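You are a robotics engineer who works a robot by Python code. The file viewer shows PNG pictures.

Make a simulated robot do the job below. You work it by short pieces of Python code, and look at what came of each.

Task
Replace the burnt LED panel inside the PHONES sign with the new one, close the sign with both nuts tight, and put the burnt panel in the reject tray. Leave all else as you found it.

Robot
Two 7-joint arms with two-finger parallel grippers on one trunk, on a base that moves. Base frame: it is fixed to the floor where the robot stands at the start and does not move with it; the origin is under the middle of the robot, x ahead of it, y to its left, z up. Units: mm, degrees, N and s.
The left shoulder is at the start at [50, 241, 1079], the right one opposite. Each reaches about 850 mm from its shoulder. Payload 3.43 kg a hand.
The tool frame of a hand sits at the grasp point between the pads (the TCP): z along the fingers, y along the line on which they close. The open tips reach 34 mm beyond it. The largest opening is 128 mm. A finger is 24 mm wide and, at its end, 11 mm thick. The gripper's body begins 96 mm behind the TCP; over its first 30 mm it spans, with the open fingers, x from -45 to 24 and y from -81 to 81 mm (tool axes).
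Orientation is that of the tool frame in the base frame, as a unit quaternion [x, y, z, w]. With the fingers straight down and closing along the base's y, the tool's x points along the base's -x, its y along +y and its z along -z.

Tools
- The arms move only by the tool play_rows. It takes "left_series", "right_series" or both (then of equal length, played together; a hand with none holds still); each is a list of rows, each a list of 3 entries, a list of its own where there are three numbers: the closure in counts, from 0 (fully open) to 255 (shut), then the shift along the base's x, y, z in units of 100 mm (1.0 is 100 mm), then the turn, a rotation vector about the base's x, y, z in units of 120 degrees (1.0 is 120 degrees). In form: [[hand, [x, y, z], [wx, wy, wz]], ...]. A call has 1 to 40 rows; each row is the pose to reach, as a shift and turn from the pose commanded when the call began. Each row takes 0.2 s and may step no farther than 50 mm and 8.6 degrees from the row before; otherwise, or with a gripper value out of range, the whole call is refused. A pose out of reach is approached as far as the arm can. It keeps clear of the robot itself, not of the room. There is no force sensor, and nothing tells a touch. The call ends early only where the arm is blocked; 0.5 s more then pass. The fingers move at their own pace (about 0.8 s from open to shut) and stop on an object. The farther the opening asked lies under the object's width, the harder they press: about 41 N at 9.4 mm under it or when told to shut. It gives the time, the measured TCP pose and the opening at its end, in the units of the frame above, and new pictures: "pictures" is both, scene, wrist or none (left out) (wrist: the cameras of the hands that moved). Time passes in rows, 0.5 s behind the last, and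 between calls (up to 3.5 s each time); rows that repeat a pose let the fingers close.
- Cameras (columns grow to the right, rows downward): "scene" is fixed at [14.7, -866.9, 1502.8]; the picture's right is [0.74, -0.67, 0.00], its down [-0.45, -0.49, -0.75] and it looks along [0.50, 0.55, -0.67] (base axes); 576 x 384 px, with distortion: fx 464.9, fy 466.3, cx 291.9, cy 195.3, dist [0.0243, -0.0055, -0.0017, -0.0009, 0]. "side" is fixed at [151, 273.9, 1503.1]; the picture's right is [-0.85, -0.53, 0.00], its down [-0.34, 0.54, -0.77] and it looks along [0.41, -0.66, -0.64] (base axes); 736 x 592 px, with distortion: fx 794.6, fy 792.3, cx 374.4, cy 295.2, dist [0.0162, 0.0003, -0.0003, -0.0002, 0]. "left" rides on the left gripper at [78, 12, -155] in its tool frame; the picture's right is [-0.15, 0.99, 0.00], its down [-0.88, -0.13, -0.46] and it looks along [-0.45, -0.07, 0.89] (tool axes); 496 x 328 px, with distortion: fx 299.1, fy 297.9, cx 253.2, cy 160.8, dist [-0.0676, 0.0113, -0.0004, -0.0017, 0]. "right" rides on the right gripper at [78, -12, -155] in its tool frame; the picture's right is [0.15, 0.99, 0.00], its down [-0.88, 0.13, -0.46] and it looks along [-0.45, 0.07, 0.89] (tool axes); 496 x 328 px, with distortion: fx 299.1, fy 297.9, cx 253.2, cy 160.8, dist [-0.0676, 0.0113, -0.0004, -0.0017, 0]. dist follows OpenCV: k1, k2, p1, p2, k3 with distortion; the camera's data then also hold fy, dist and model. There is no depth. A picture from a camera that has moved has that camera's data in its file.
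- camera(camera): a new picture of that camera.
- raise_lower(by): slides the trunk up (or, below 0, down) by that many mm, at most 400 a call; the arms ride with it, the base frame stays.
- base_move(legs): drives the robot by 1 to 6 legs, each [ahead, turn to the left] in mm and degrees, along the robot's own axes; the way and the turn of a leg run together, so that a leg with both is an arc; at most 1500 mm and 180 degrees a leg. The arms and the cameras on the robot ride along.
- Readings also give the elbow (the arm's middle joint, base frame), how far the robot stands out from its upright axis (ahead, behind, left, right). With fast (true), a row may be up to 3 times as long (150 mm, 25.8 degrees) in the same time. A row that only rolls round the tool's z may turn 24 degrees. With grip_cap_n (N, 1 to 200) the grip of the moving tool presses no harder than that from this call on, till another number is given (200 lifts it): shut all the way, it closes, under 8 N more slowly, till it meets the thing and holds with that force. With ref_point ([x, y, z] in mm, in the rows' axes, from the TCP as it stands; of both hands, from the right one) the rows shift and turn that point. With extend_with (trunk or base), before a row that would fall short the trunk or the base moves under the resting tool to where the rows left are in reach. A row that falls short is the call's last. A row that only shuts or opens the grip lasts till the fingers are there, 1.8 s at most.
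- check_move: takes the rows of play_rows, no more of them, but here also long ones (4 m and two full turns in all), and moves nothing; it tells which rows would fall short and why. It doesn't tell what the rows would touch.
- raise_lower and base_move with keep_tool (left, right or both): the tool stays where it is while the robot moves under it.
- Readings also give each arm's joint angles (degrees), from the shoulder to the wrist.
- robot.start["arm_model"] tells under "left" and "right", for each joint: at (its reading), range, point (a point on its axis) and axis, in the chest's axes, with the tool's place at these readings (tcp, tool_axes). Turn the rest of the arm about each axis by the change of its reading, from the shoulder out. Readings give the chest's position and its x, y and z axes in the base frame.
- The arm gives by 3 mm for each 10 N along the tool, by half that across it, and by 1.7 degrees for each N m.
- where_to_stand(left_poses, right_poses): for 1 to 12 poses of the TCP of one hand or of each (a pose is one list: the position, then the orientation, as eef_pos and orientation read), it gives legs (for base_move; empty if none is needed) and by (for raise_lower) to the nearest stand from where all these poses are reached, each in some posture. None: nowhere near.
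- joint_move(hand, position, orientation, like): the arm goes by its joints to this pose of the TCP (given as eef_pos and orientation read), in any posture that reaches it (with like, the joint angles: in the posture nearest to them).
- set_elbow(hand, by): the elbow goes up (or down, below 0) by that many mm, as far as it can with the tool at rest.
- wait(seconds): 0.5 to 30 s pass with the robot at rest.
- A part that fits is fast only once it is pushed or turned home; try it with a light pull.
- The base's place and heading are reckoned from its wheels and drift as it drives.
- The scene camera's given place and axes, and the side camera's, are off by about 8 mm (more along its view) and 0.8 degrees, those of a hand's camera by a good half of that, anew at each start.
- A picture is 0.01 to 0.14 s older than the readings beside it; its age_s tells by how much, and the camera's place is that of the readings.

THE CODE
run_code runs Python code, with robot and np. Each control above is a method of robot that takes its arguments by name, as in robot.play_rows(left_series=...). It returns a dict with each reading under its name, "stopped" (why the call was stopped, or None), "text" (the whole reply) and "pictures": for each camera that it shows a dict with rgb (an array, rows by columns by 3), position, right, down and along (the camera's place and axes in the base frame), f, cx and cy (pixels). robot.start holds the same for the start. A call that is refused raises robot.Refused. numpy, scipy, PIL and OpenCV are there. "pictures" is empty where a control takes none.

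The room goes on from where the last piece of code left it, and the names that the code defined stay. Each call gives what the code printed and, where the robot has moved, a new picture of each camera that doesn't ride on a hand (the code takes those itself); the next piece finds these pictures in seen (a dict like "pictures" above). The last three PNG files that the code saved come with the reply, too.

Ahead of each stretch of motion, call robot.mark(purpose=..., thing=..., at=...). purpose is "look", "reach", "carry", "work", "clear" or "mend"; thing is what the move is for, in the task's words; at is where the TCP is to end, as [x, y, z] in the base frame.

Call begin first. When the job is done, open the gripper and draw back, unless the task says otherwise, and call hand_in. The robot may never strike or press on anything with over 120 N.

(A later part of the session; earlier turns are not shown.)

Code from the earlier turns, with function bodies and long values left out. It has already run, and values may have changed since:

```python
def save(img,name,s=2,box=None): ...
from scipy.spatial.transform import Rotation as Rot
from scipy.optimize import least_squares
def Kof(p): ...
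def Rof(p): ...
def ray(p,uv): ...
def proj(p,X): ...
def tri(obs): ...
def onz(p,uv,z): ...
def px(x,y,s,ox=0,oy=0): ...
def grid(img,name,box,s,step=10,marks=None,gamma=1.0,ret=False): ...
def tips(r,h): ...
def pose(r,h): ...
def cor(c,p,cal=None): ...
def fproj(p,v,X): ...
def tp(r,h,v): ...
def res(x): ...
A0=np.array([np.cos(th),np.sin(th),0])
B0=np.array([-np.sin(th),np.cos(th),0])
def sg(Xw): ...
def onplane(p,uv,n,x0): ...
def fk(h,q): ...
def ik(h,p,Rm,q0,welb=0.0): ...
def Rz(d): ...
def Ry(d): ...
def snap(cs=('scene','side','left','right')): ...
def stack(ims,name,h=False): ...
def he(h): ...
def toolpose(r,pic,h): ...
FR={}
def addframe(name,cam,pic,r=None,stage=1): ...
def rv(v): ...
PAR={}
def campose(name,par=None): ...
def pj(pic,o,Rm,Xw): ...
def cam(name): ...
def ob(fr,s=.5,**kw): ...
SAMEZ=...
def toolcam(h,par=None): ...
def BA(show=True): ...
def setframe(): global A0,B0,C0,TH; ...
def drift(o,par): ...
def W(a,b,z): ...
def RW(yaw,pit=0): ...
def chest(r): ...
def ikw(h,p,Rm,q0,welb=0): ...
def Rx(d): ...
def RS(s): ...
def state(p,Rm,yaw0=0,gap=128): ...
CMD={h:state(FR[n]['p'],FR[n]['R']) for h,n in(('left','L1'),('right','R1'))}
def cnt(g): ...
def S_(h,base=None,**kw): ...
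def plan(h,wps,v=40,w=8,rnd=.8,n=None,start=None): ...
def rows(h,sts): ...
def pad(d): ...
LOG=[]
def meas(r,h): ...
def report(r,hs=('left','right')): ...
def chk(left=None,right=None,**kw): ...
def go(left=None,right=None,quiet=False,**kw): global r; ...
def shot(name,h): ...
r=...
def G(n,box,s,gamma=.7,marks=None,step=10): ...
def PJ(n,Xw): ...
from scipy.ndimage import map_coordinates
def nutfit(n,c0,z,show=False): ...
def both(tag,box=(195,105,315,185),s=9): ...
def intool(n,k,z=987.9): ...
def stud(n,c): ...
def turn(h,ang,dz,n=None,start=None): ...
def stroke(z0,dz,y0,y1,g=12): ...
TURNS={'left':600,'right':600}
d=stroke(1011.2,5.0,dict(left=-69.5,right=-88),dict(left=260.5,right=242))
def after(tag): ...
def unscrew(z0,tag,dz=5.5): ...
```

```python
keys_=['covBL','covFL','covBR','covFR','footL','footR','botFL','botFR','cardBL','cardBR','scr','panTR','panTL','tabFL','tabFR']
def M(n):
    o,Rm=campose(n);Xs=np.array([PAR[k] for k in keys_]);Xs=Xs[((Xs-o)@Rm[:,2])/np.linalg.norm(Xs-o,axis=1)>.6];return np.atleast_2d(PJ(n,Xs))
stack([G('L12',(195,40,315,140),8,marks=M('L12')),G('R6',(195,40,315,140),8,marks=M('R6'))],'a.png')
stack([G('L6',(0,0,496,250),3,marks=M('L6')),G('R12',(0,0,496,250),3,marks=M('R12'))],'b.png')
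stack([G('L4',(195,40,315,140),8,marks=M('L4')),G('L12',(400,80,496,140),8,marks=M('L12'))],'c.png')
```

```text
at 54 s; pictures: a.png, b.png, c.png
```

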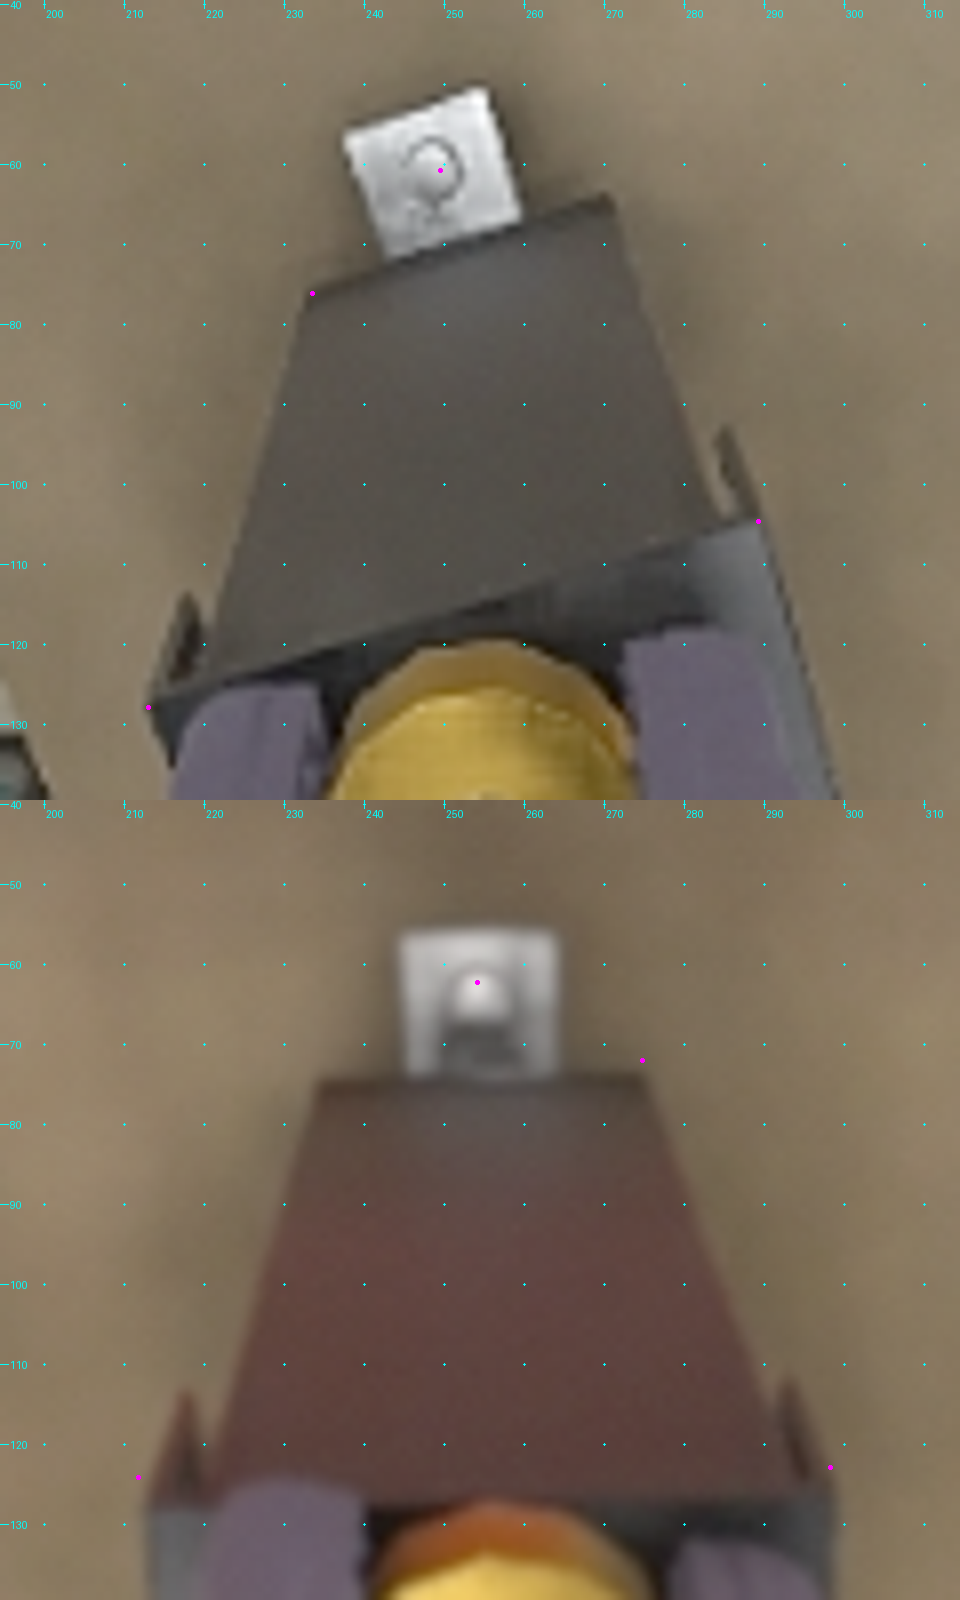

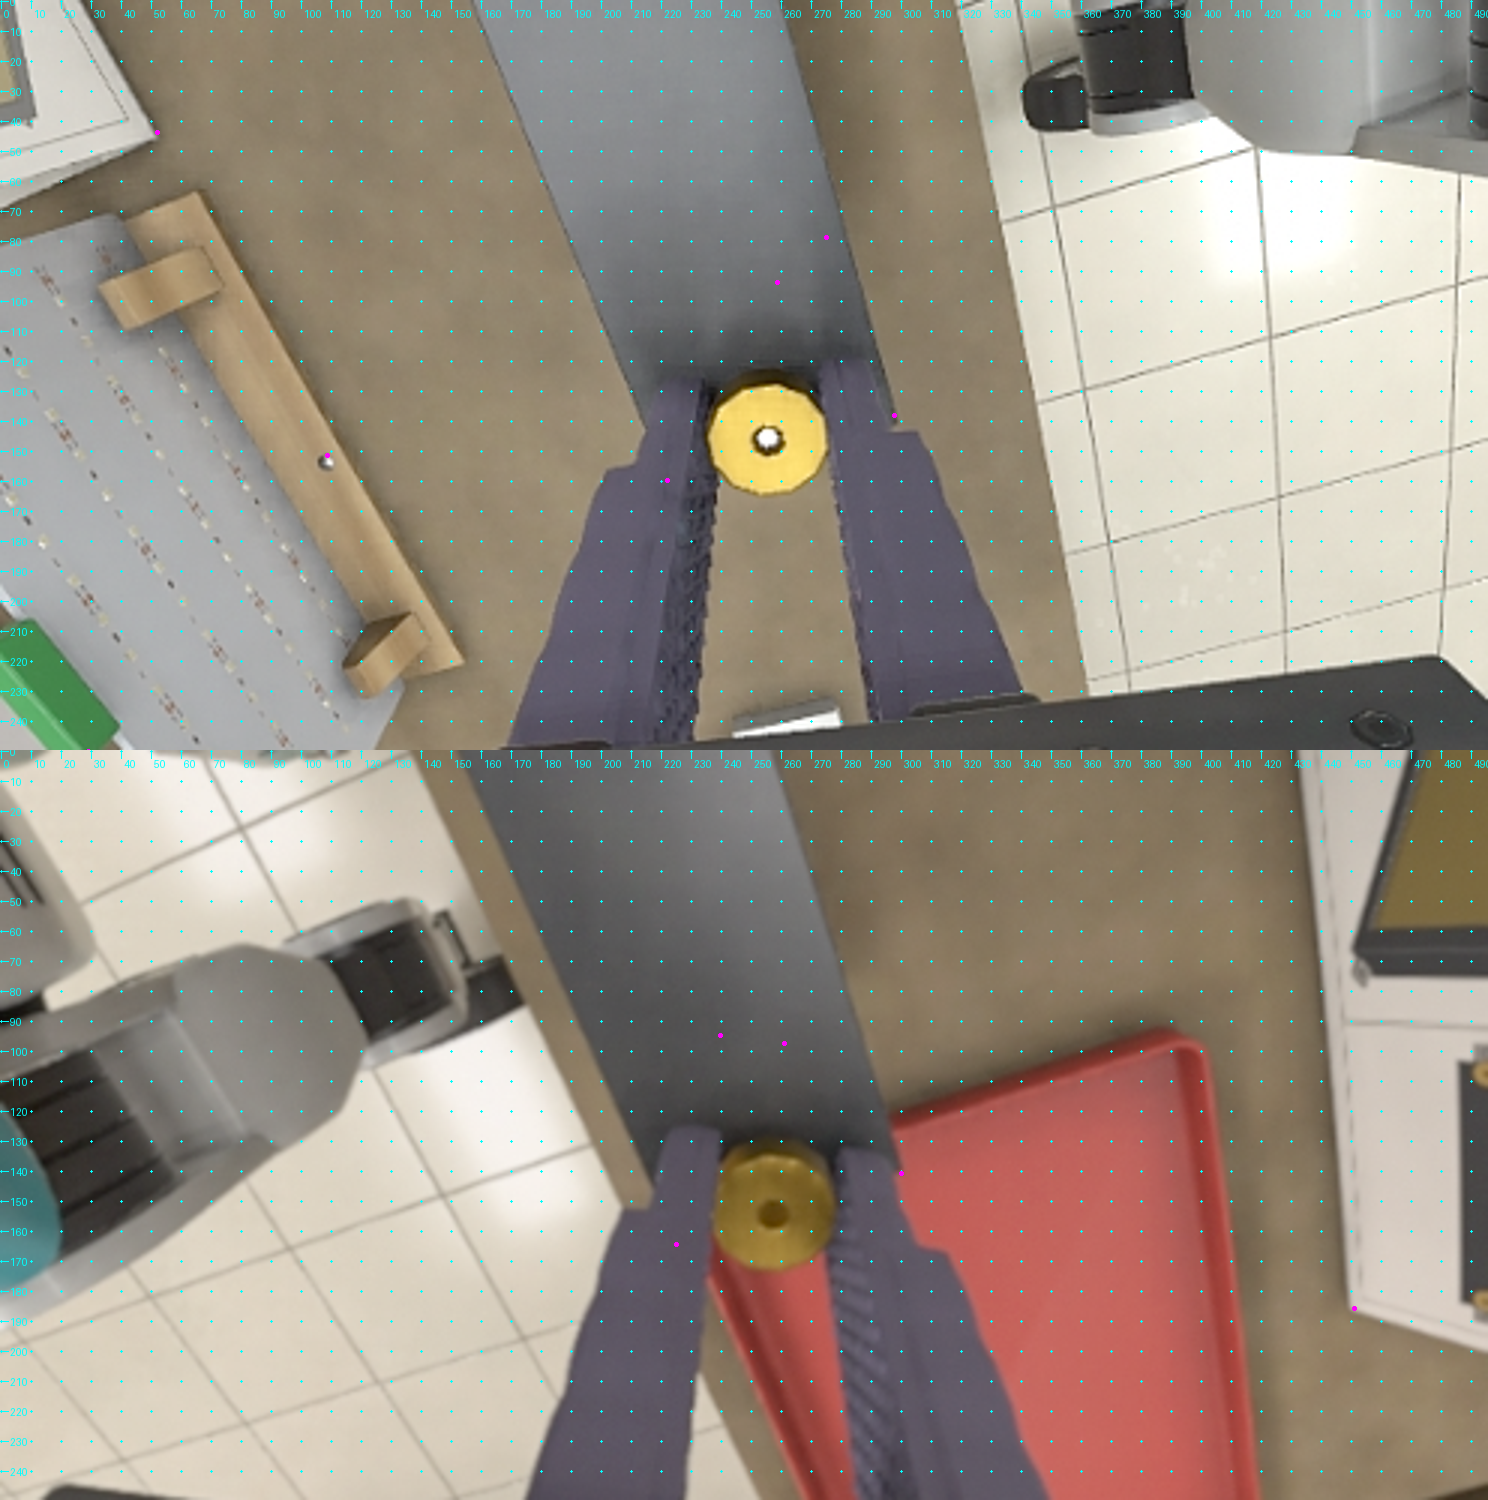

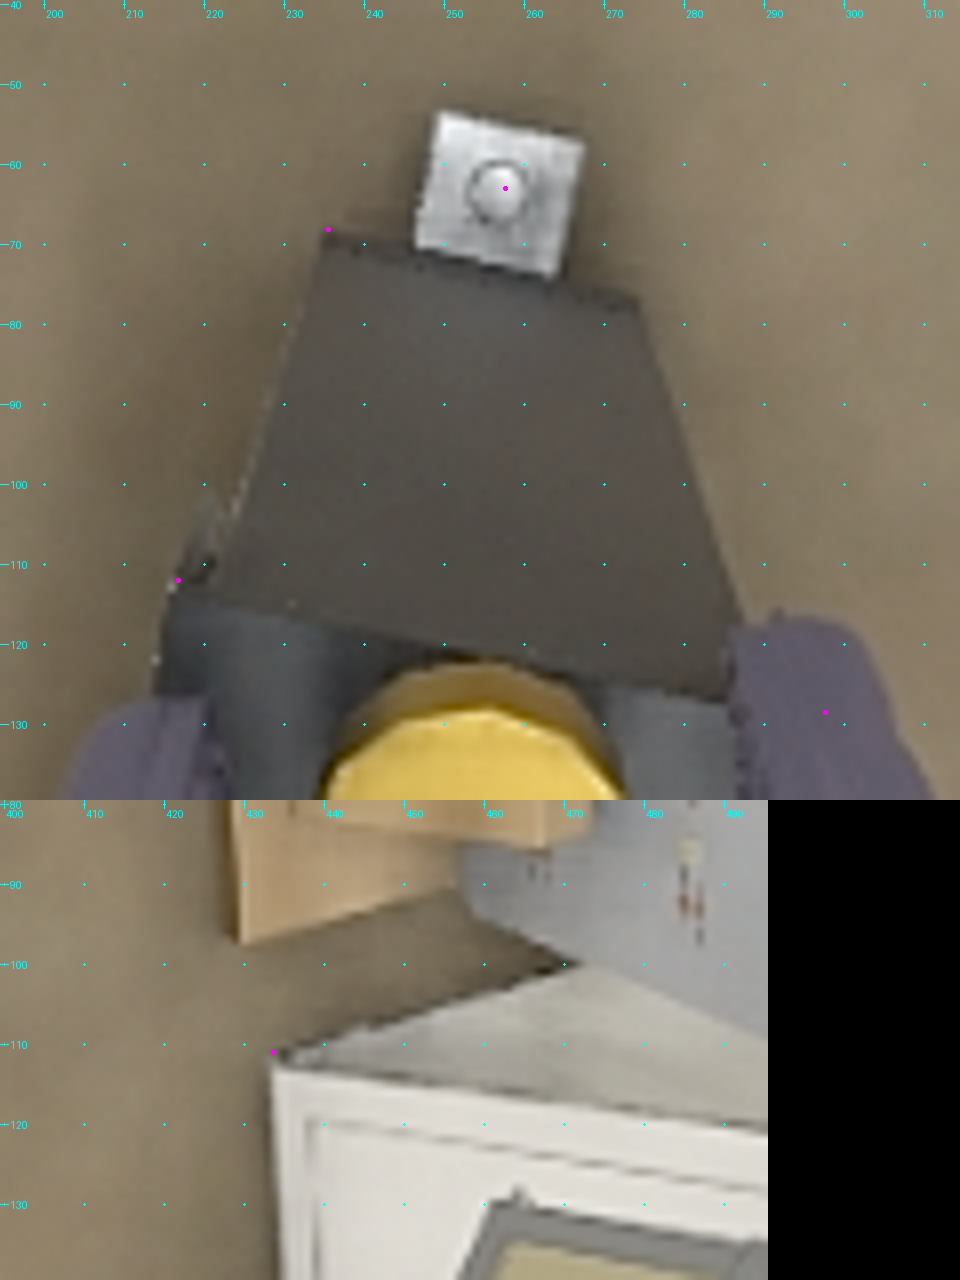

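```python
ob('L12',.5,footL=(248.7,61),botFL=(233,76.2),botBL=(270.7,63.5),covFL=(213,127.6),covBL=(289,104.3));ob('L12',.9,cardBL=(433.5,112.5))
ob('R6',.5,footR=(254.5,63.8),botFR=(275,73.8),botBR=(234,74.3),covFR=(298.5,126.5),covBR=(212.5,127));ob('R6',.3,nutR=(257.8,153.55))
ob('L4',.5,footL=(256.6,63.4),botFL=(235,68.6),botBL=(274.2,76.7),covFL=(216,113.3));ob('L4',.3,nutL=(253.35,146.7))
ob('L6',.6,scr=(108.2,153.4));ob('L6',.9,cardBL=(51.5,44.6));ob('L6',.3,nutL=(255.6,146.15))
ob('L5',.3,nutL=(255.2,146.5));ob('R5',.3,nutR=(257.7,153.3));ob('R4',.3,nutR=(258.4,154.4));ob('R12',1,cardBR=(449.3,186))
ob('L7',.3,nutL=(255.4,146.3));ob('R7',.3,nutR=(257.15,153.25))
ob('L2',.6,botBL=(273.5,73.7));ob('S',.7,botBR=(293,221.8))
SAMEZ+=[('botFL','botBL',.3),('botFR','botBR',.3)]
for f in FR.values(): f['k']=1.4
BA()
pl=plan('left',[(S_('left',z=1042),14),S_('left',a=-10,b=235,z=1042),S_('left',a=-10,b=245,z=860),(S_('left',a=-10,b=245,z=830),15)])
pr=plan('right',[(S_('right',z=1042),14),S_('right',a=140,b=-150,z=1045,yaw=165),S_('right',a=140,b=-150,z=860,yaw=92),(S_('right',a=140,b=-150,z=830,yaw=92),15)])
print(len(pl),len(pr));chk(left=pl,right=pr)
```

```text
cost 40.908928123112496
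cal_scene [-0.07  2.86 18.49  0.01  0.29  0.84]
cal_side [-1.05  2.44  6.08  0.41  0.24 -0.53]
cal_left [-2.38 -0.52 -2.92  0.    0.21 -0.36]
cal_right [-3.2  -4.93  5.78  0.3   0.26 -0.14]
drift [ 1.97 -4.28 -0.49]
tip [ 0.08 -0.08]
botBL [608.9  -49.77 780.43] sd [0.6 0.6 1.4] sg [ 24.42 154.92 780.43] []
botBR [ 504.08 -340.86  780.41] sd [0.8 0.9 1.4] sg [  24.94 -154.47  780.41] []
botFL [560.65 -33.09 780.44] sd [0.5 0.5 1.4] sg [-26.63 154.18 780.44] []
botFR [ 456.6  -323.62  780.43] sd [0.6 0.7 1.3] sg [ -25.58 -154.42  780.43] []
cardBL [ 753.99 -239.37  781.65] sd [1.  1.  1.8] sg [225.38  26.03 781.65] [('L12', [-0.1, -1.0])]
cardBR [ 619.93 -638.51  781.6 ] sd [1.2 1.5 1.8] sg [ 235.18 -394.92  781.6 ] []
cardTR [ 760.75 -686.1  1042.73] sd [1.8 1.8 1.8] sg [ 383.78 -391.74 1042.73] []
covBL [612.4  -48.51 973.26] sd [0.4 0.4 0.7] sg [ 27.28 157.29 973.26] []
covBR [ 506.9  -344.1   973.33] sd [0.4 0.4 0.7] sg [  28.69 -156.56  973.33] []
covFL [559.17 -29.39 973.3 ] sd [0.4 0.4 0.7] sg [-29.28 157.15 973.3 ] [('D', [-1.1, -0.5])]
covFR [ 453.67 -324.78  973.29] sd [0.4 0.5 0.7] sg [ -27.94 -156.5   973.29] [('R2', [1.1, -0.6])]
footL [588.85 -30.17 782.04] sd [0.4 0.5 1.5] sg [ -1.11 166.52 782.04] []
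footR [ 476.13 -343.88  781.99] sd [0.5 0.7 1.5] sg [  -0.32 -166.82  781.99] []
nutL [581.68 -50.07 989.71] sd [0.3 0.3 0.7] sg [ -1.08 145.36 989.71] [('L0', [0.2, 1.0])]
nutR [ 483.79 -323.03  989.7 ] sd [0.3 0.4 0.7] sg [  -0.21 -144.61  989.7 ] []
panTL [884.13  21.94 935.02] sd [3.3 2.9 1.8] sg [258.81 316.02 935.02] []
panTR [ 792.98 -232.02  935.01] sd [1.4 1.1 1.8] sg [259.54  46.2  935.01] []
scr [809.23 -95.33 786.17] sd [1.6 0.9 2.5] sg [228.3  180.27 786.17] []
tabFL [843.26 -81.44 951.96] sd [1.8 1.  2. ] sg [255.57 204.91 951.96] []
tabFR [ 826.79 -127.57  951.96] sd [1.6 0.9 2. ] sg [255.78 155.92 951.96] []
trayFL [ 399.37 -367.87  806.65] sd [2.2 2.5 3.1] sg [ -64.33 -215.51  806.65] [('R0', [-0.7, 1.0]), ('S', [-1.2, -0.8])]
trayFR [ 501.92 -748.03  806.79] sd [3.  3.2 3.1] sg [ 161.49 -538.07  806.79] []
yelBL [552.04 -59.76 801.47] sd [3.2 2.7 4.7] sg [-25.64 126.17 801.47] []
yelBR [ 466.63 -294.81  801.47] sd [2.4 3.1 4.7] sg [ -25.96 -123.92  801.47] [('R0', [2.1, -0.0]), ('S', [0.2, 2.3]), ('D', [-0.1, -1.1])]
13 25
every row is in reach
at 54 s; pictures: scene, side
```

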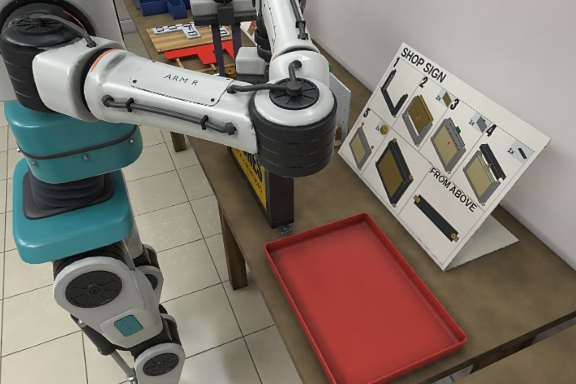

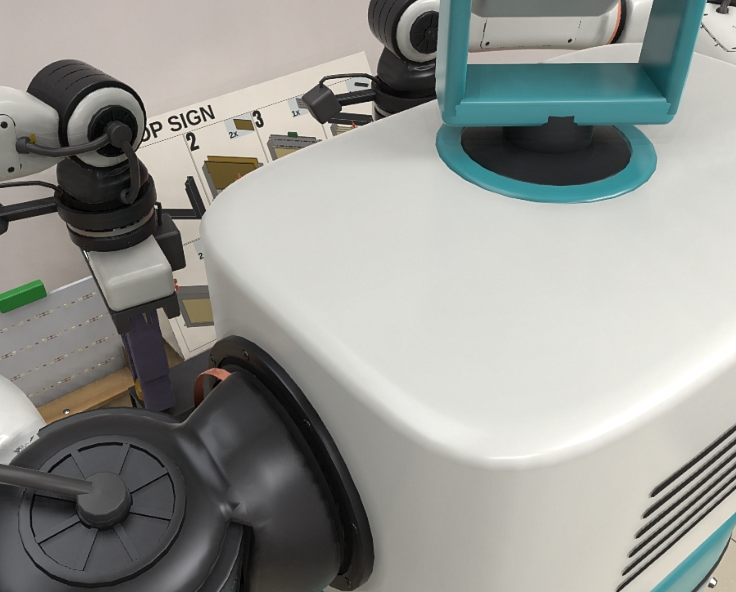

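```python
HOLD={h:CMD[h].copy() for h in CMD}
TL=np.array([-10,260.]);TR=np.array([140,-150.])
wl=[(S_('left',z=1042),12),S_('left',a=TL[0],b=TL[1]-5,z=1042),S_('left',a=TL[0],b=TL[1],z=850),(S_('left',a=TL[0],b=TL[1],z=825),12),(S_('left',a=TL[0],b=TL[1],z=815.5),6)]
wr=[(S_('right',z=1042),12),S_('right',a=TR[0],b=TR[1],z=1045,yaw=172),S_('right',a=TR[0],b=TR[1],z=850,yaw=92),(S_('right',a=TR[0],b=TR[1],z=825,yaw=92),12),(S_('right',a=TR[0],b=TR[1],z=815.5,yaw=92),6)]
pr=plan('right',wr,w=8.4);pl=plan('left',wl,v=22);print(len(pl),len(pr))
robot.mark(purpose='carry',thing='both nuts (to the table)',at=W(*TR,815.5).tolist())
go(left=pl,right=pr)
shot('L13','left');shot('R13','right')
stack([G('L13',(0,0,496,250),3),G('R13',(0,0,496,250),3)],'b.png')
stack([G('L13',(200,105,310,175),7),G('R13',(200,105,310,175),7)],'c.png')
```

```text
22 26
t 60.5 stopped None chest z 1228.8
left cmd [-10.  260.  815.5 260.5   0.    0.   12. ] err [ 0.81  0.98  1.   -0.09 -0.15  0.18] gap 25.0 
   q [82.1, 52.1, -116.8, 116.8, -111.2, 63.6, 151.3] elbow [-117.  507. 1191.]
right cmd [ 140.  -150.   815.5   92.     0.     0.    12. ] err [-0.23  1.22 -0.2   0.08  0.06 -0.09] gap 25.0 
   q [67.8, 32.3, -88.8, 80.4, 72.9, -76.6, -42.1] elbow [ -62. -360. 1129.]
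at 60 s; pictures: scene, side, b.png, c.png
```

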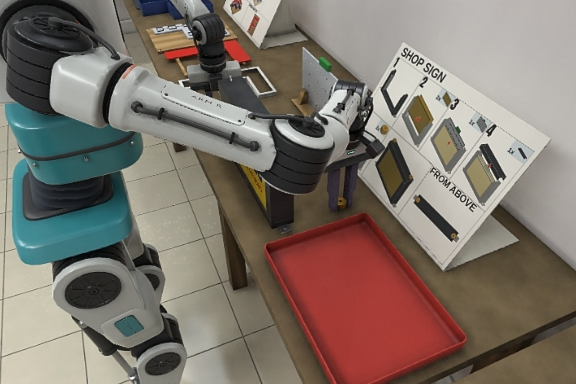

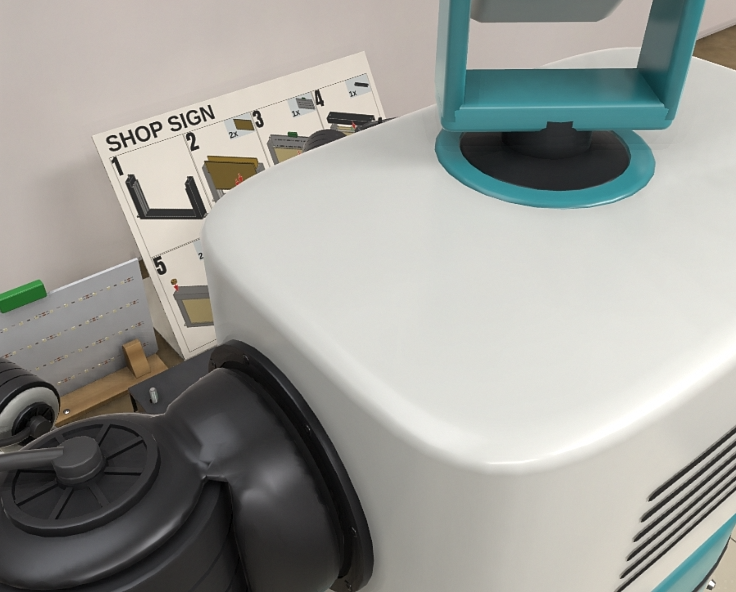

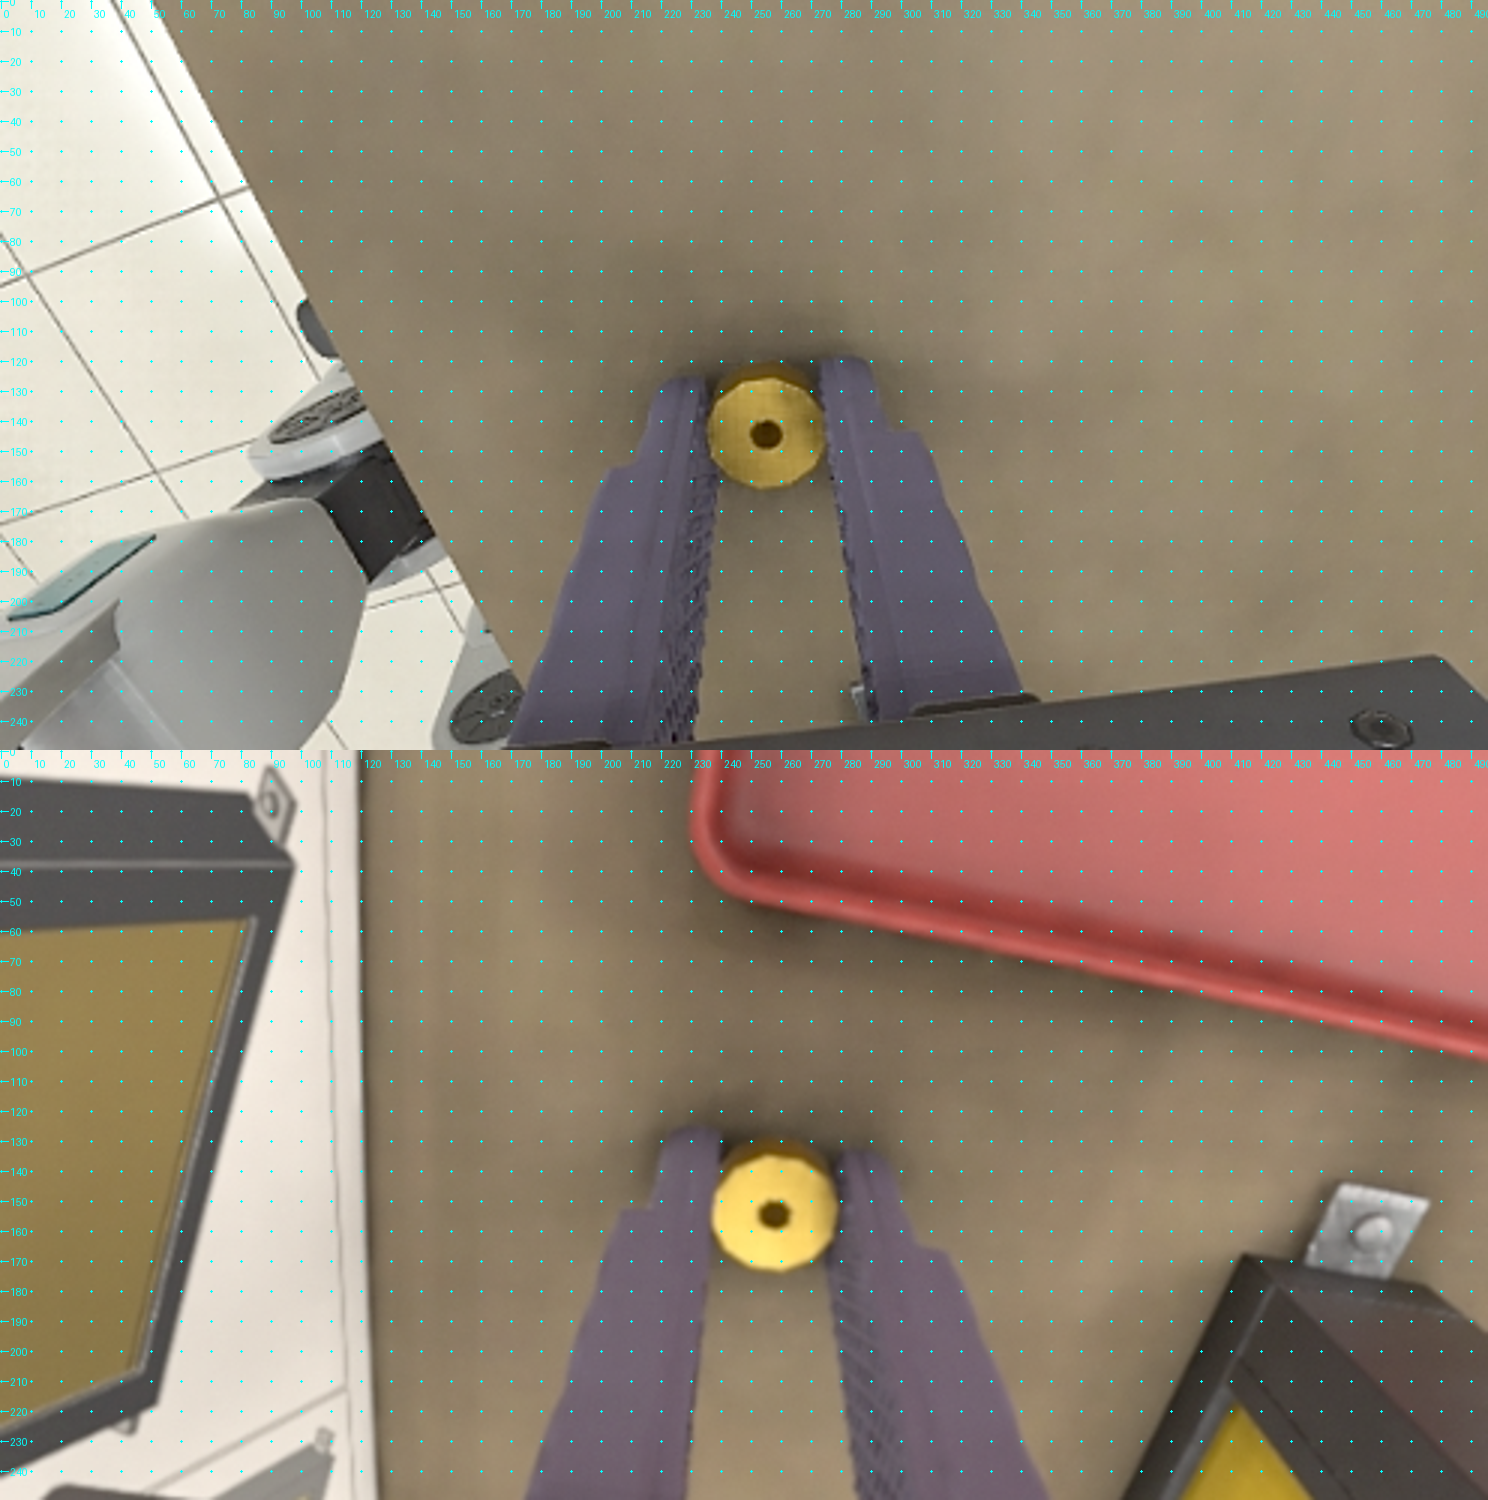

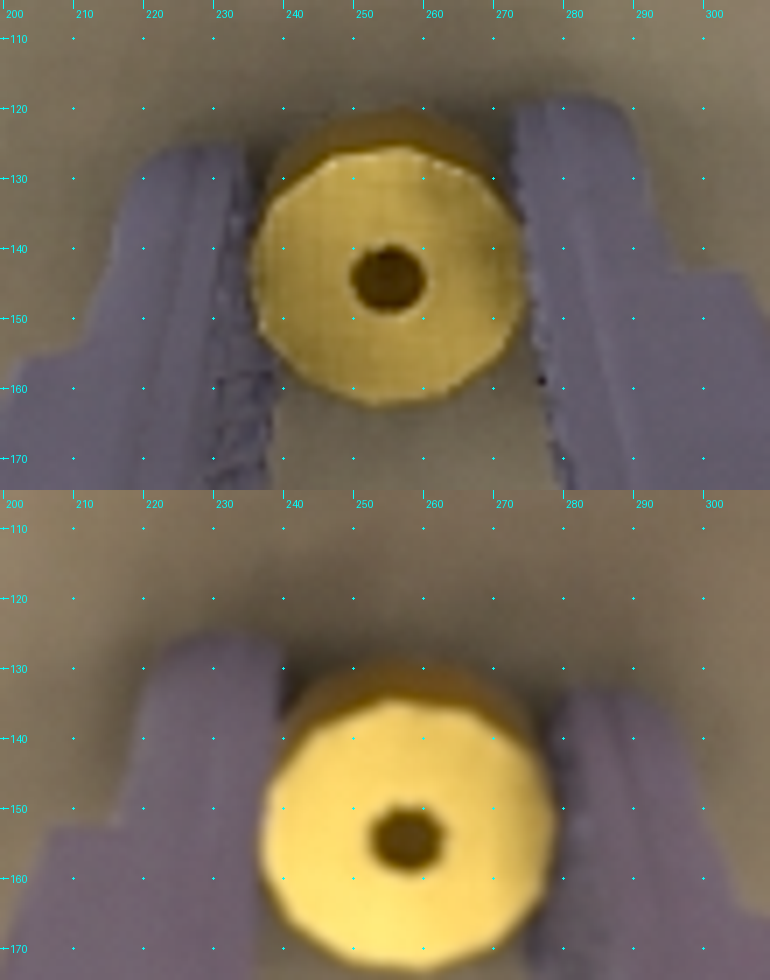

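```python
stack([G('R13',(395,130,496,200),10,marks=PJ('R13',[PAR['footR'],PAR['botBR']]))],'a.png')
ob('R13',.6,footR=(456.8,160.4),botBR=(414,167.5));FR['R13']['k']=1.4
BA(False)
for k in('footR','botBR','botFL','nutL','nutR','covFR'):print(k,sg(PAR[k]))
print(sg(FR['R13']['p']+PAR['n_R13'][:3]),sg(FR['L13']['p']))
```

```text
footR [  -0.29 -166.51  783.09]
botBR [  25.58 -153.97  780.18]
botFL [-26.52 154.18 780.36]
nutL [ -1.09 145.4  989.87]
nutR [  -0.16 -144.5   989.87]
covFR [ -27.86 -156.38  973.47]
[ 138.76 -150.1   815.42] [ -9.6  260.85 815.78]
at 60 s; pictures: a.png
```

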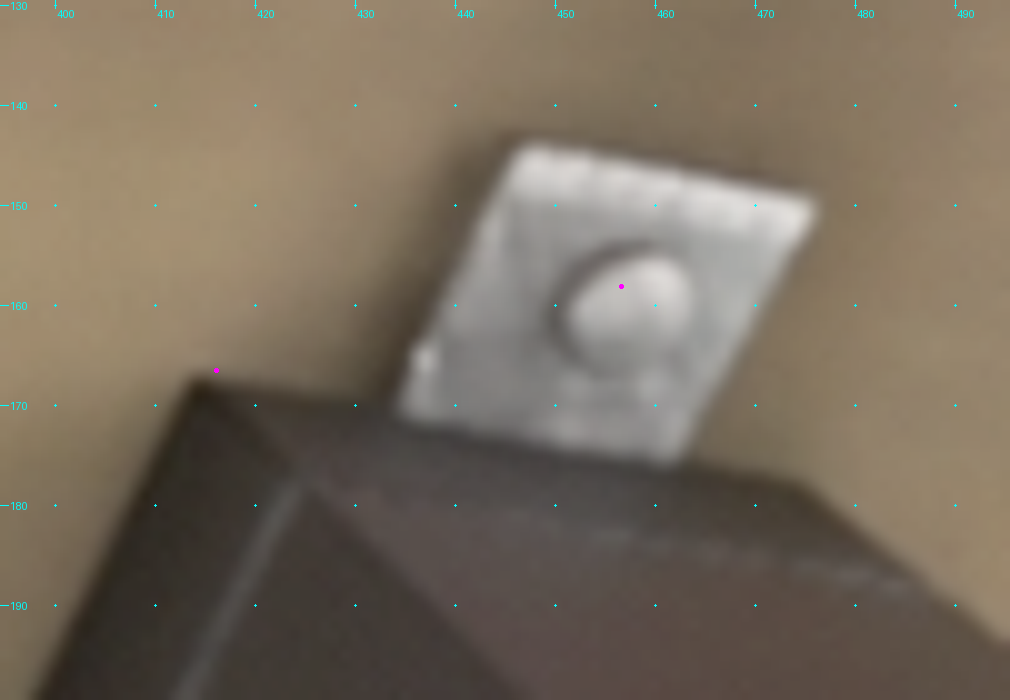

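```python
c=cam('L12');print('flange bottoms',sg(onplane(c,(217.8,113.5),B0,W(0,157.2,0))),sg(onplane(c,(285,92.7),B0,W(0,157.2,0))))
c=cam('R6');print(sg(onplane(c,(217.8,113),B0,W(0,-156.4,0))),sg(onplane(c,(293,111.7),B0,W(0,-156.4,0))))
c=cam('D');print(sg(onplane(c,(426,309.5),A0,W(-28,0,0))),sg(onplane(c,(135.8,410.8),B0,W(0,157.2,0))))
PUT={h:CMD[h].copy() for h in CMD}
robot.mark(purpose='clear',thing='both nuts',at=W(*TR,815.5).tolist())
go(left=[S_('left',g=40)],right=[S_('right',g=40)])
shot('L14','left');shot('R14','right')
for n,k in(('L14',TL),('R14',TR)): print(n,nutfit(n,k,796))
CV=np.array([-0.3,-0.5]);CY=90.2
pl=plan('left',[(S_('left',z=850),20),S_('left',z=920,yaw=250),S_('left',a=-5,b=220,z=1050,yaw=180,g=70),S_('left',a=CV[0],b=CV[1],z=1050,yaw=100,g=80),S_('left',a=CV[0],b=CV[1],z=1025,yaw=CY,g=80)],w=8.4)
pr=plan('right',[(S_('right',z=850),20),S_('right',a=130,b=-190,z=1000),S_('right',a=10,b=-250,z=1060,yaw=90)],v=25)
print(len(pl),len(pr))
robot.mark(purpose='reach',thing='cover of the sign',at=W(*CV,987).tolist())
go(left=pl,right=pr)
shot('L15','left');shot('R15','right')
stack([G('L15',(0,0,496,250),3),G('R15',(0,0,496,250),3)],'b.png')
stack([G('L14',(200,105,310,175),7),G('R14',(200,105,310,175),7)],'c.png')
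```

```text
flange bottoms [-28.96 157.2  941.29] [ 27.66 157.2  940.81]
[  28.51 -156.4   943.69] [ -27.62 -156.4   942.57]
[ -28.   -156.02  942.31] [ 24.39 157.2  945.69]
t 61.2 stopped None chest z 1228.9
left cmd [-10.  260.  815.5 260.5   0.    0.   40. ] err [ 0.72  0.95  1.   -0.09 -0.15  0.18] gap 40.2 
   q [82.1, 52.1, -116.8, 116.8, -111.2, 63.6, 151.3] elbow [-116.  506. 1193.]
right cmd [ 140.  -150.   815.5   92.     0.     0.    40. ] err [ 0.18  1.26  0.1   0.08  0.06 -0.09] gap 40.3 
   q [67.8, 32.2, -88.8, 80.3, 72.9, -76.7, -42.2] elbow [ -62. -360. 1129.]
L14 {'c': array([ -9.03, 263.11]), 'r': np.float64(12.75), 'vertex': np.float64(5.6), 'amp': np.float64(0.18), 'uv': array([255.02, 143.71])}
R14 {'c': array([ 139.47, -151.02]), 'r': np.float64(12.81), 'vertex': np.float64(18.3), 'amp': np.float64(0.16), 'uv': array([257.86, 153.03])}
25 16
t 66.7 stopped None chest z 1228.7
left cmd [  -0.3   -0.5 1025.    90.2    0.     0.    80. ] err [-0.76  0.46  1.1  -0.25 -0.23  0.12] gap 80.1 
   q [99.7, 8.9, -93.8, 101.6, -81.2, 85.9, 2.0] elbow [ -13.  298. 1277.]
right cmd [  10. -250. 1060.   90.    0.    0.   40.] err [-0.51 -0.71  0.3   0.36  0.   -0.  ] gap 40.3 
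   q [87.6, 65.2, -73.5, 121.5, 96.7, -102.7, -33.2] elbow [-167. -486. 1230.]
at 67 s; pictures: scene, side, b.png, c.png
```

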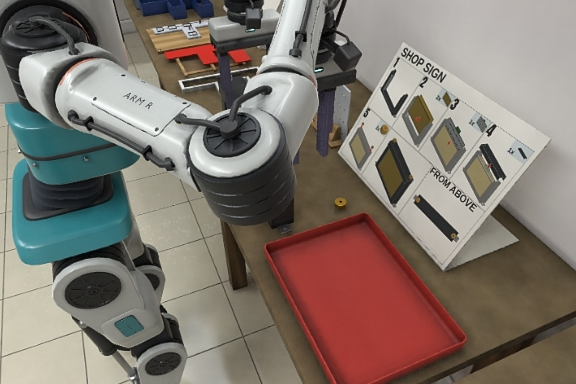

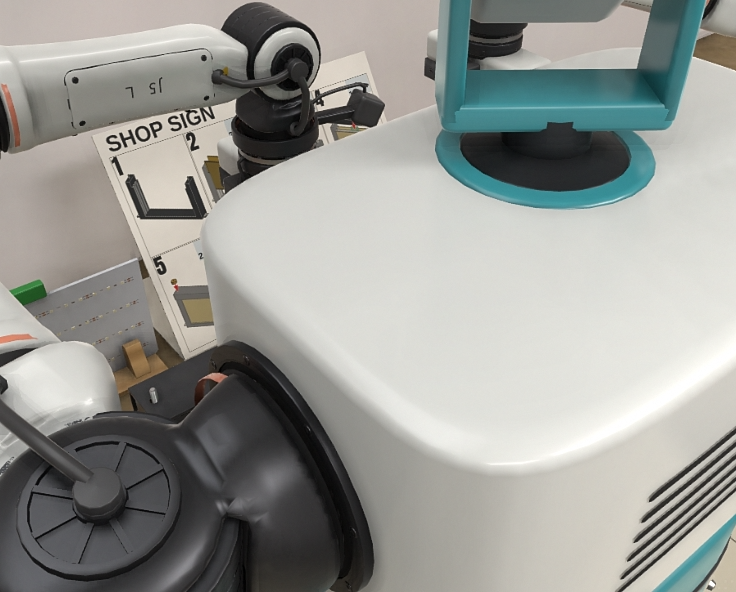

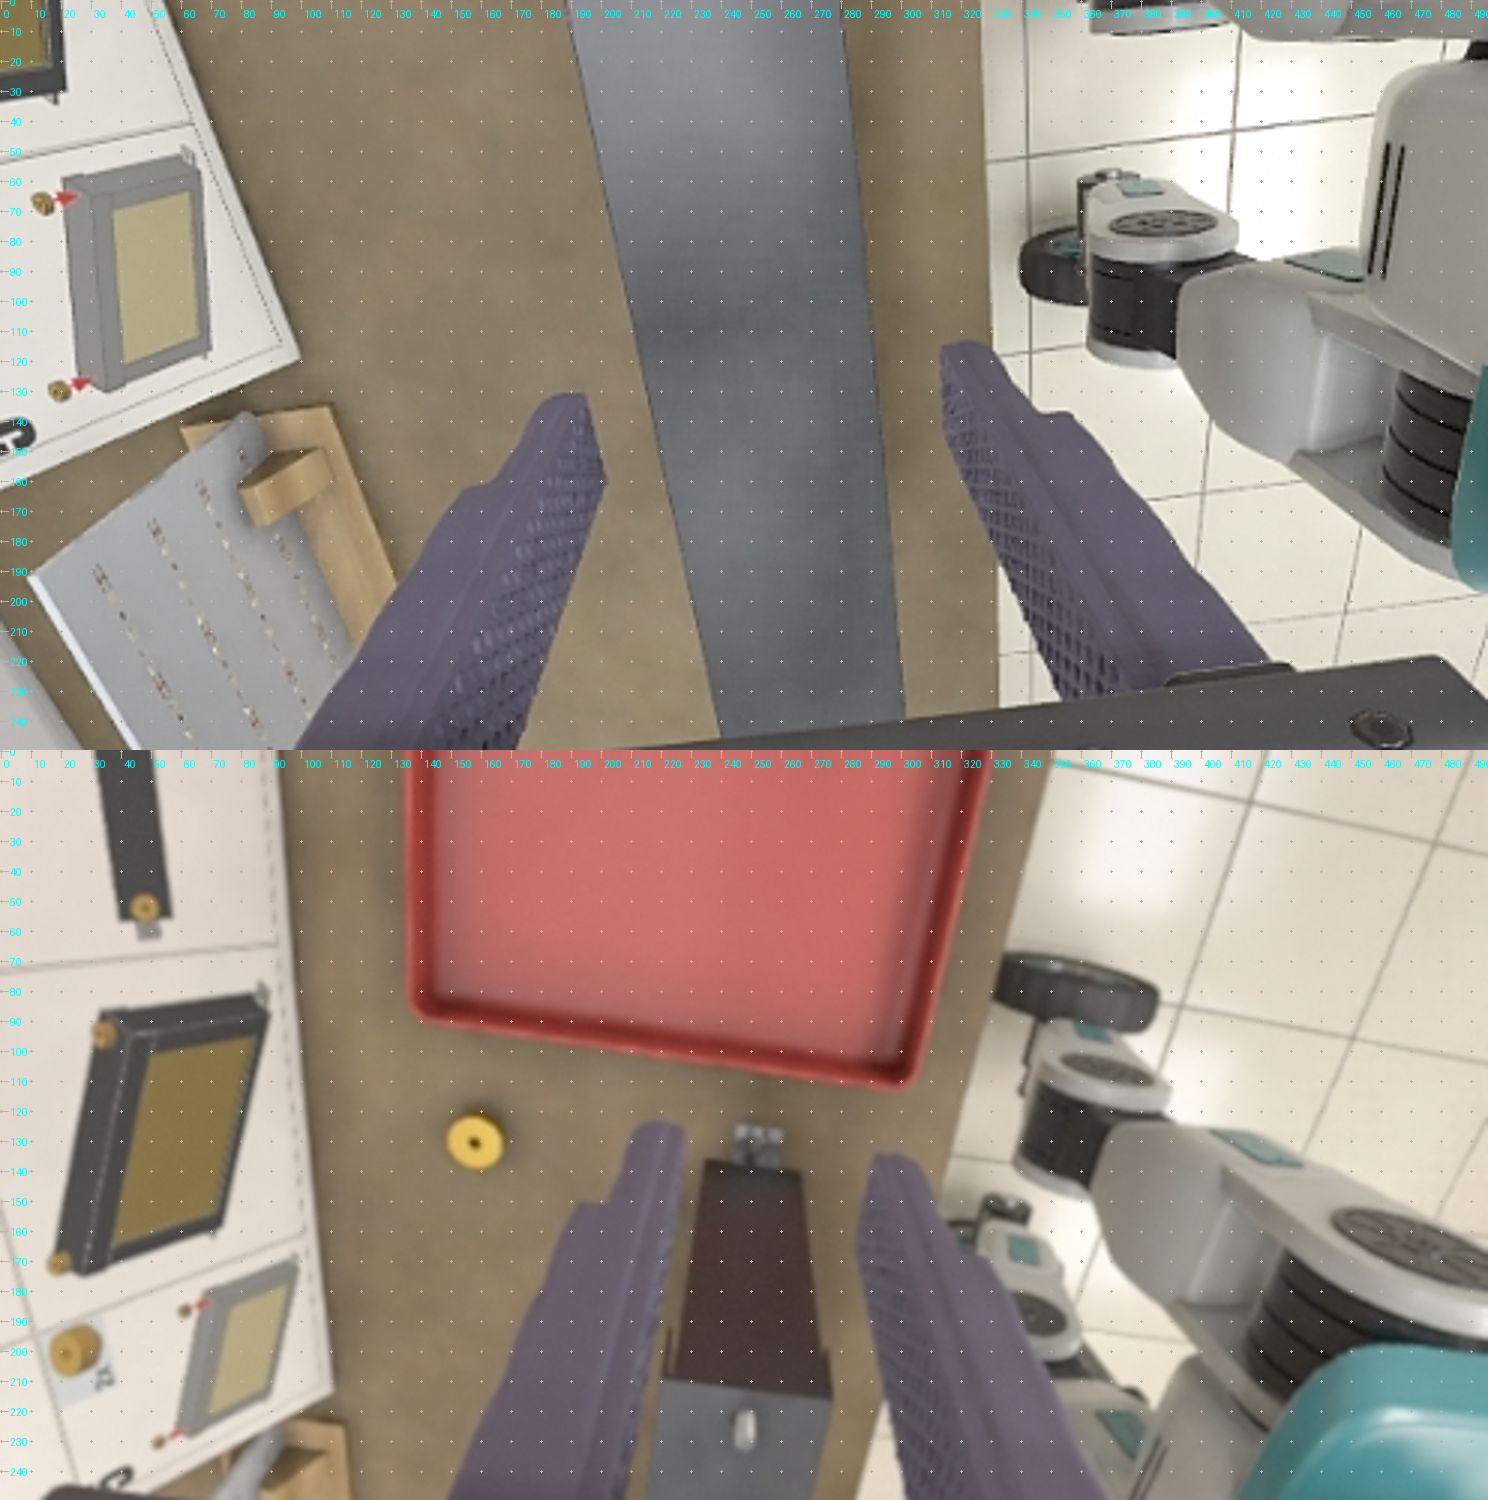

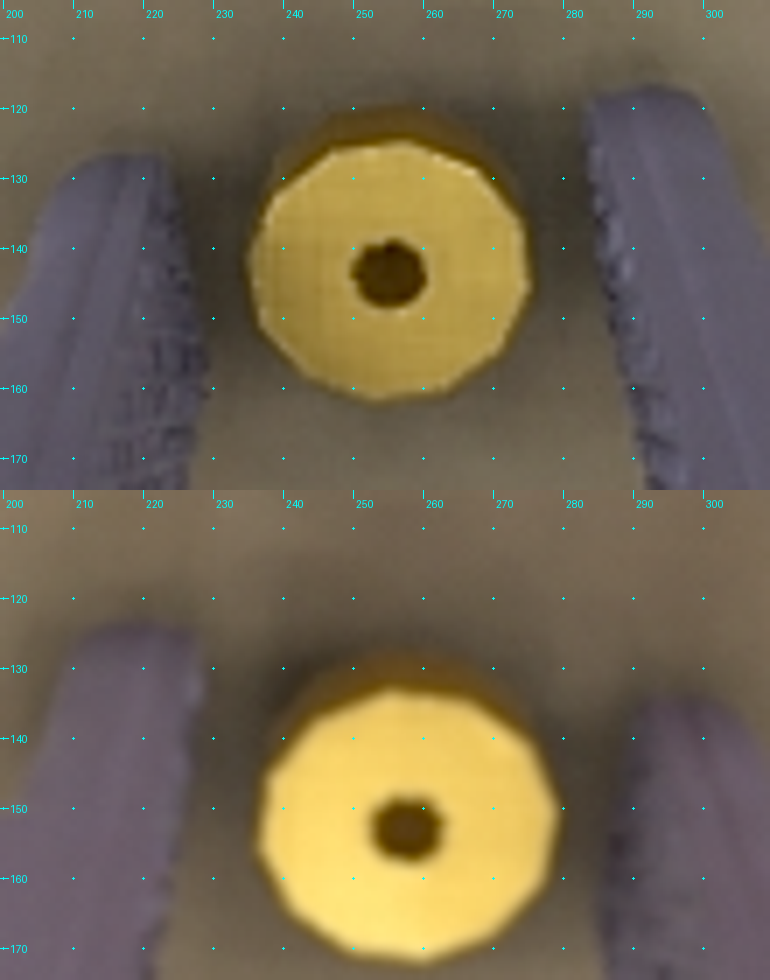

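```python
def edge(n,a0,bs,z,rng=4,ch=None,axis=0,sign=0):
    """strongest edge across the line a=a0 (axis 0) or b=a0 (axis 1) on the plane z"""
    img=FR[n]['pic']['rgb'].astype(float);xs=np.arange(a0-rng,a0+rng,.05);out=[]
    for b in bs:
        uv=PJ(n,[W(x,b,z) if axis==0 else W(b,x,z) for x in xs])
        if uv.min()<1 or uv[:,0].max()>img.shape[1]-2 or uv[:,1].max()>img.shape[0]-2: continue
        v=np.array([map_coordinates(img[...,c],[uv[:,1],uv[:,0]],order=3,prefilter=False) for c in range(3)])
        gr=np.gradient(v,axis=1)
        g=np.abs(np.array(ch)@gr) if ch is not None else np.linalg.norm(gr,axis=0)
        if sign: g=sign*gr.sum(0)
        out.append((b,xs[np.argmax(g)]))
    o=np.array(out);s=least_squares(lambda x:x[0]+x[1]*o[:,0]-o[:,1],[a0,0],loss='cauchy',f_scale=.2)
    return s.x[0],-np.degrees(s.x[1]),np.median(np.abs(s.fun))
def toolat(n): f=FR[n];nn=PAR.get('n_'+n,np.zeros(6));return state(f['p']+nn[:3],rv(nn[3:])@f['R'],CMD[f['cam']][3])[:6]
e1=edge('L15',-29,np.arange(-75,75,3),973.4,ch=(1,0,-1));e2=edge('L15',28,np.arange(-75,75,3),973.4,ch=(1,0,-1))
print(e1,e2,'centre',(e1[0]+e2[0])/2,'width',e2[0]-e1[0],'tool',toolat('L15'))
stack([G('R15',(200,110,300,250),8)],'a.png')
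grid(seen['side']['rgb'],'b.png',(120,360,200,420),12,gamma=.7)
```

```text
(np.float64(-28.240691208721792), np.float64(0.05395000535840976), np.float64(0.06737223512377533)) (np.float64(29.171919724043594), np.float64(0.05606625121689772), np.float64(0.047111590534925085)) centre 0.46561425766090103 width 57.41261093276539 tool [  -0.8     0.75 1025.64   90.     -0.2     0.09]
at 67 s; pictures: a.png, b.png
```

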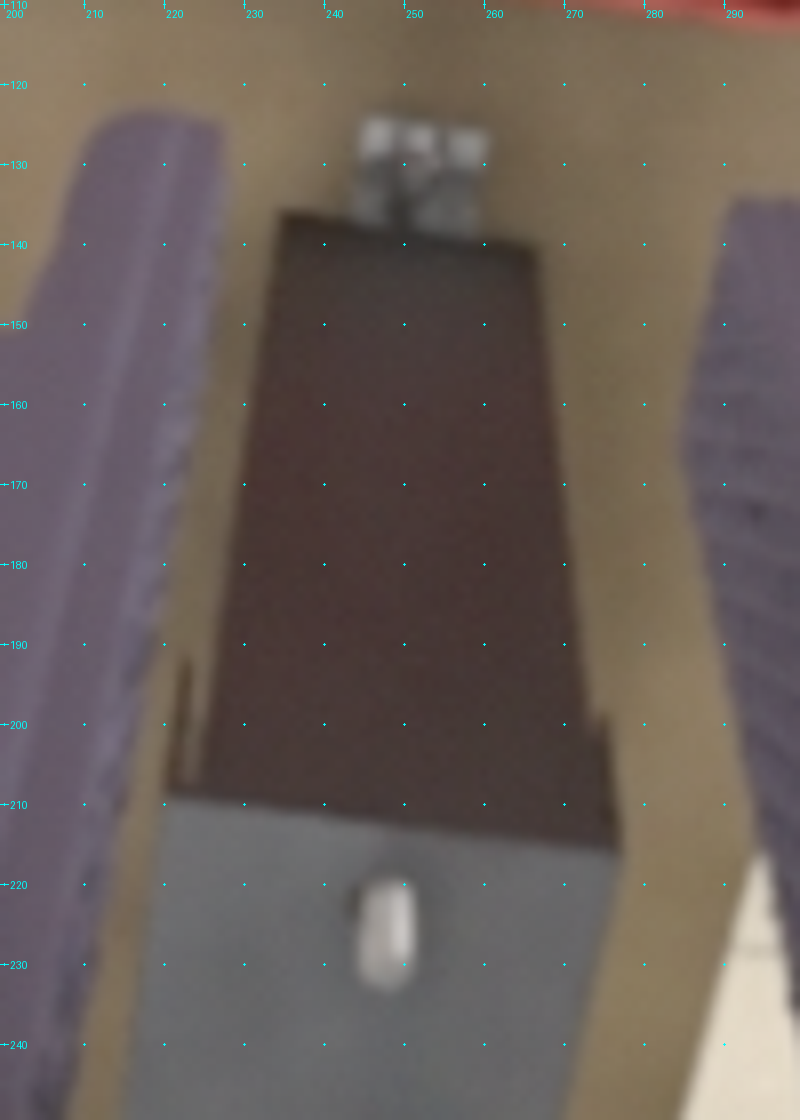

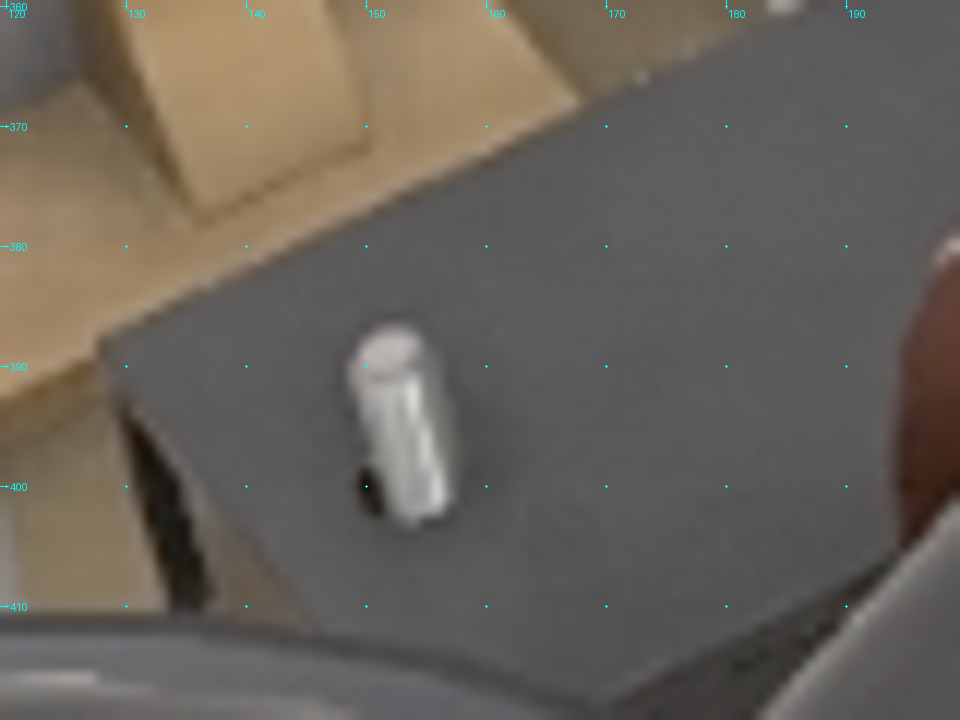

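```python
CV=np.array([0.2,-0.5])
s=S_('left',a=CV[0],b=CV[1],z=987,g=72)
go(left=np.vstack([plan('left',[s],v=16),S_('left',s,g=46)]))
COV=CMD['left'].copy()
shot('L16','left');shot('R16','right');D16=robot.camera(camera='side')['pictures']['side']['rgb']
e1=edge('L16',-28.5,np.r_[np.arange(-75,-25,2),np.arange(25,50,2)],973.4,ch=(1,0,-1));e2=edge('L16',28.5,np.r_[np.arange(-75,-25,2),np.arange(25,50,2)],973.4,ch=(1,0,-1));print(e1,e2,toolat('L16'))
if 54<r['left_finger_gap']<59:
    robot.mark(purpose='carry',thing='cover of the sign (to the table)',at=W(135,55,825).tolist())
    go(left=plan('left',[(S_('left',dz=20),8),S_('left',dz=62)],v=20))
    shot('L17','left');shot('R17','right')
    stack([G('L16',(100,0,400,250),3),G('L17',(100,0,400,250),3)],'b.png',h=True)
    stack([G('R16',(200,160,300,250),8),G('R17',(200,160,300,250),8)],'a.png',h=True)
    stack([grid(x,'',(110,320,210,420),8,gamma=.7,ret=True) for x in(D16,robot.camera(camera='side')['pictures']['side']['rgb'])],'c.png',h=True)
```

```text
t 68.4 stopped None chest z 1228.7
left cmd [  0.2  -0.5 987.   90.2   0.    0.   46. ] err [-0.1   0.78  2.6  -0.09 -0.04  0.25] gap 57.5 
   q [96.4, 8.5, -97.0, 101.8, -85.1, 82.9, 2.5] elbow [  -7.  298. 1264.]
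(np.float64(-29.80744456936856), np.float64(0.05639350140203815), np.float64(0.03444882966677554)) (np.float64(27.807030598422525), np.float64(0.05453835424596828), np.float64(0.034851850986813204)) [ -0.87   0.48 989.78  90.1   -0.05   0.18]
t 70.3 stopped None chest z 1228.7
left cmd [   0.2   -0.5 1049.    90.2    0.     0.    46. ] err [ 0.86  1.66  1.5  -0.09 -0.04  0.25] gap 57.5 
   q [101.6, 8.8, -91.4, 100.7, -78.7, 88.5, 1.4] elbow [ -12.  300. 1293.]
at 70 s; pictures: scene, side, b.png, a.png, c.png
```

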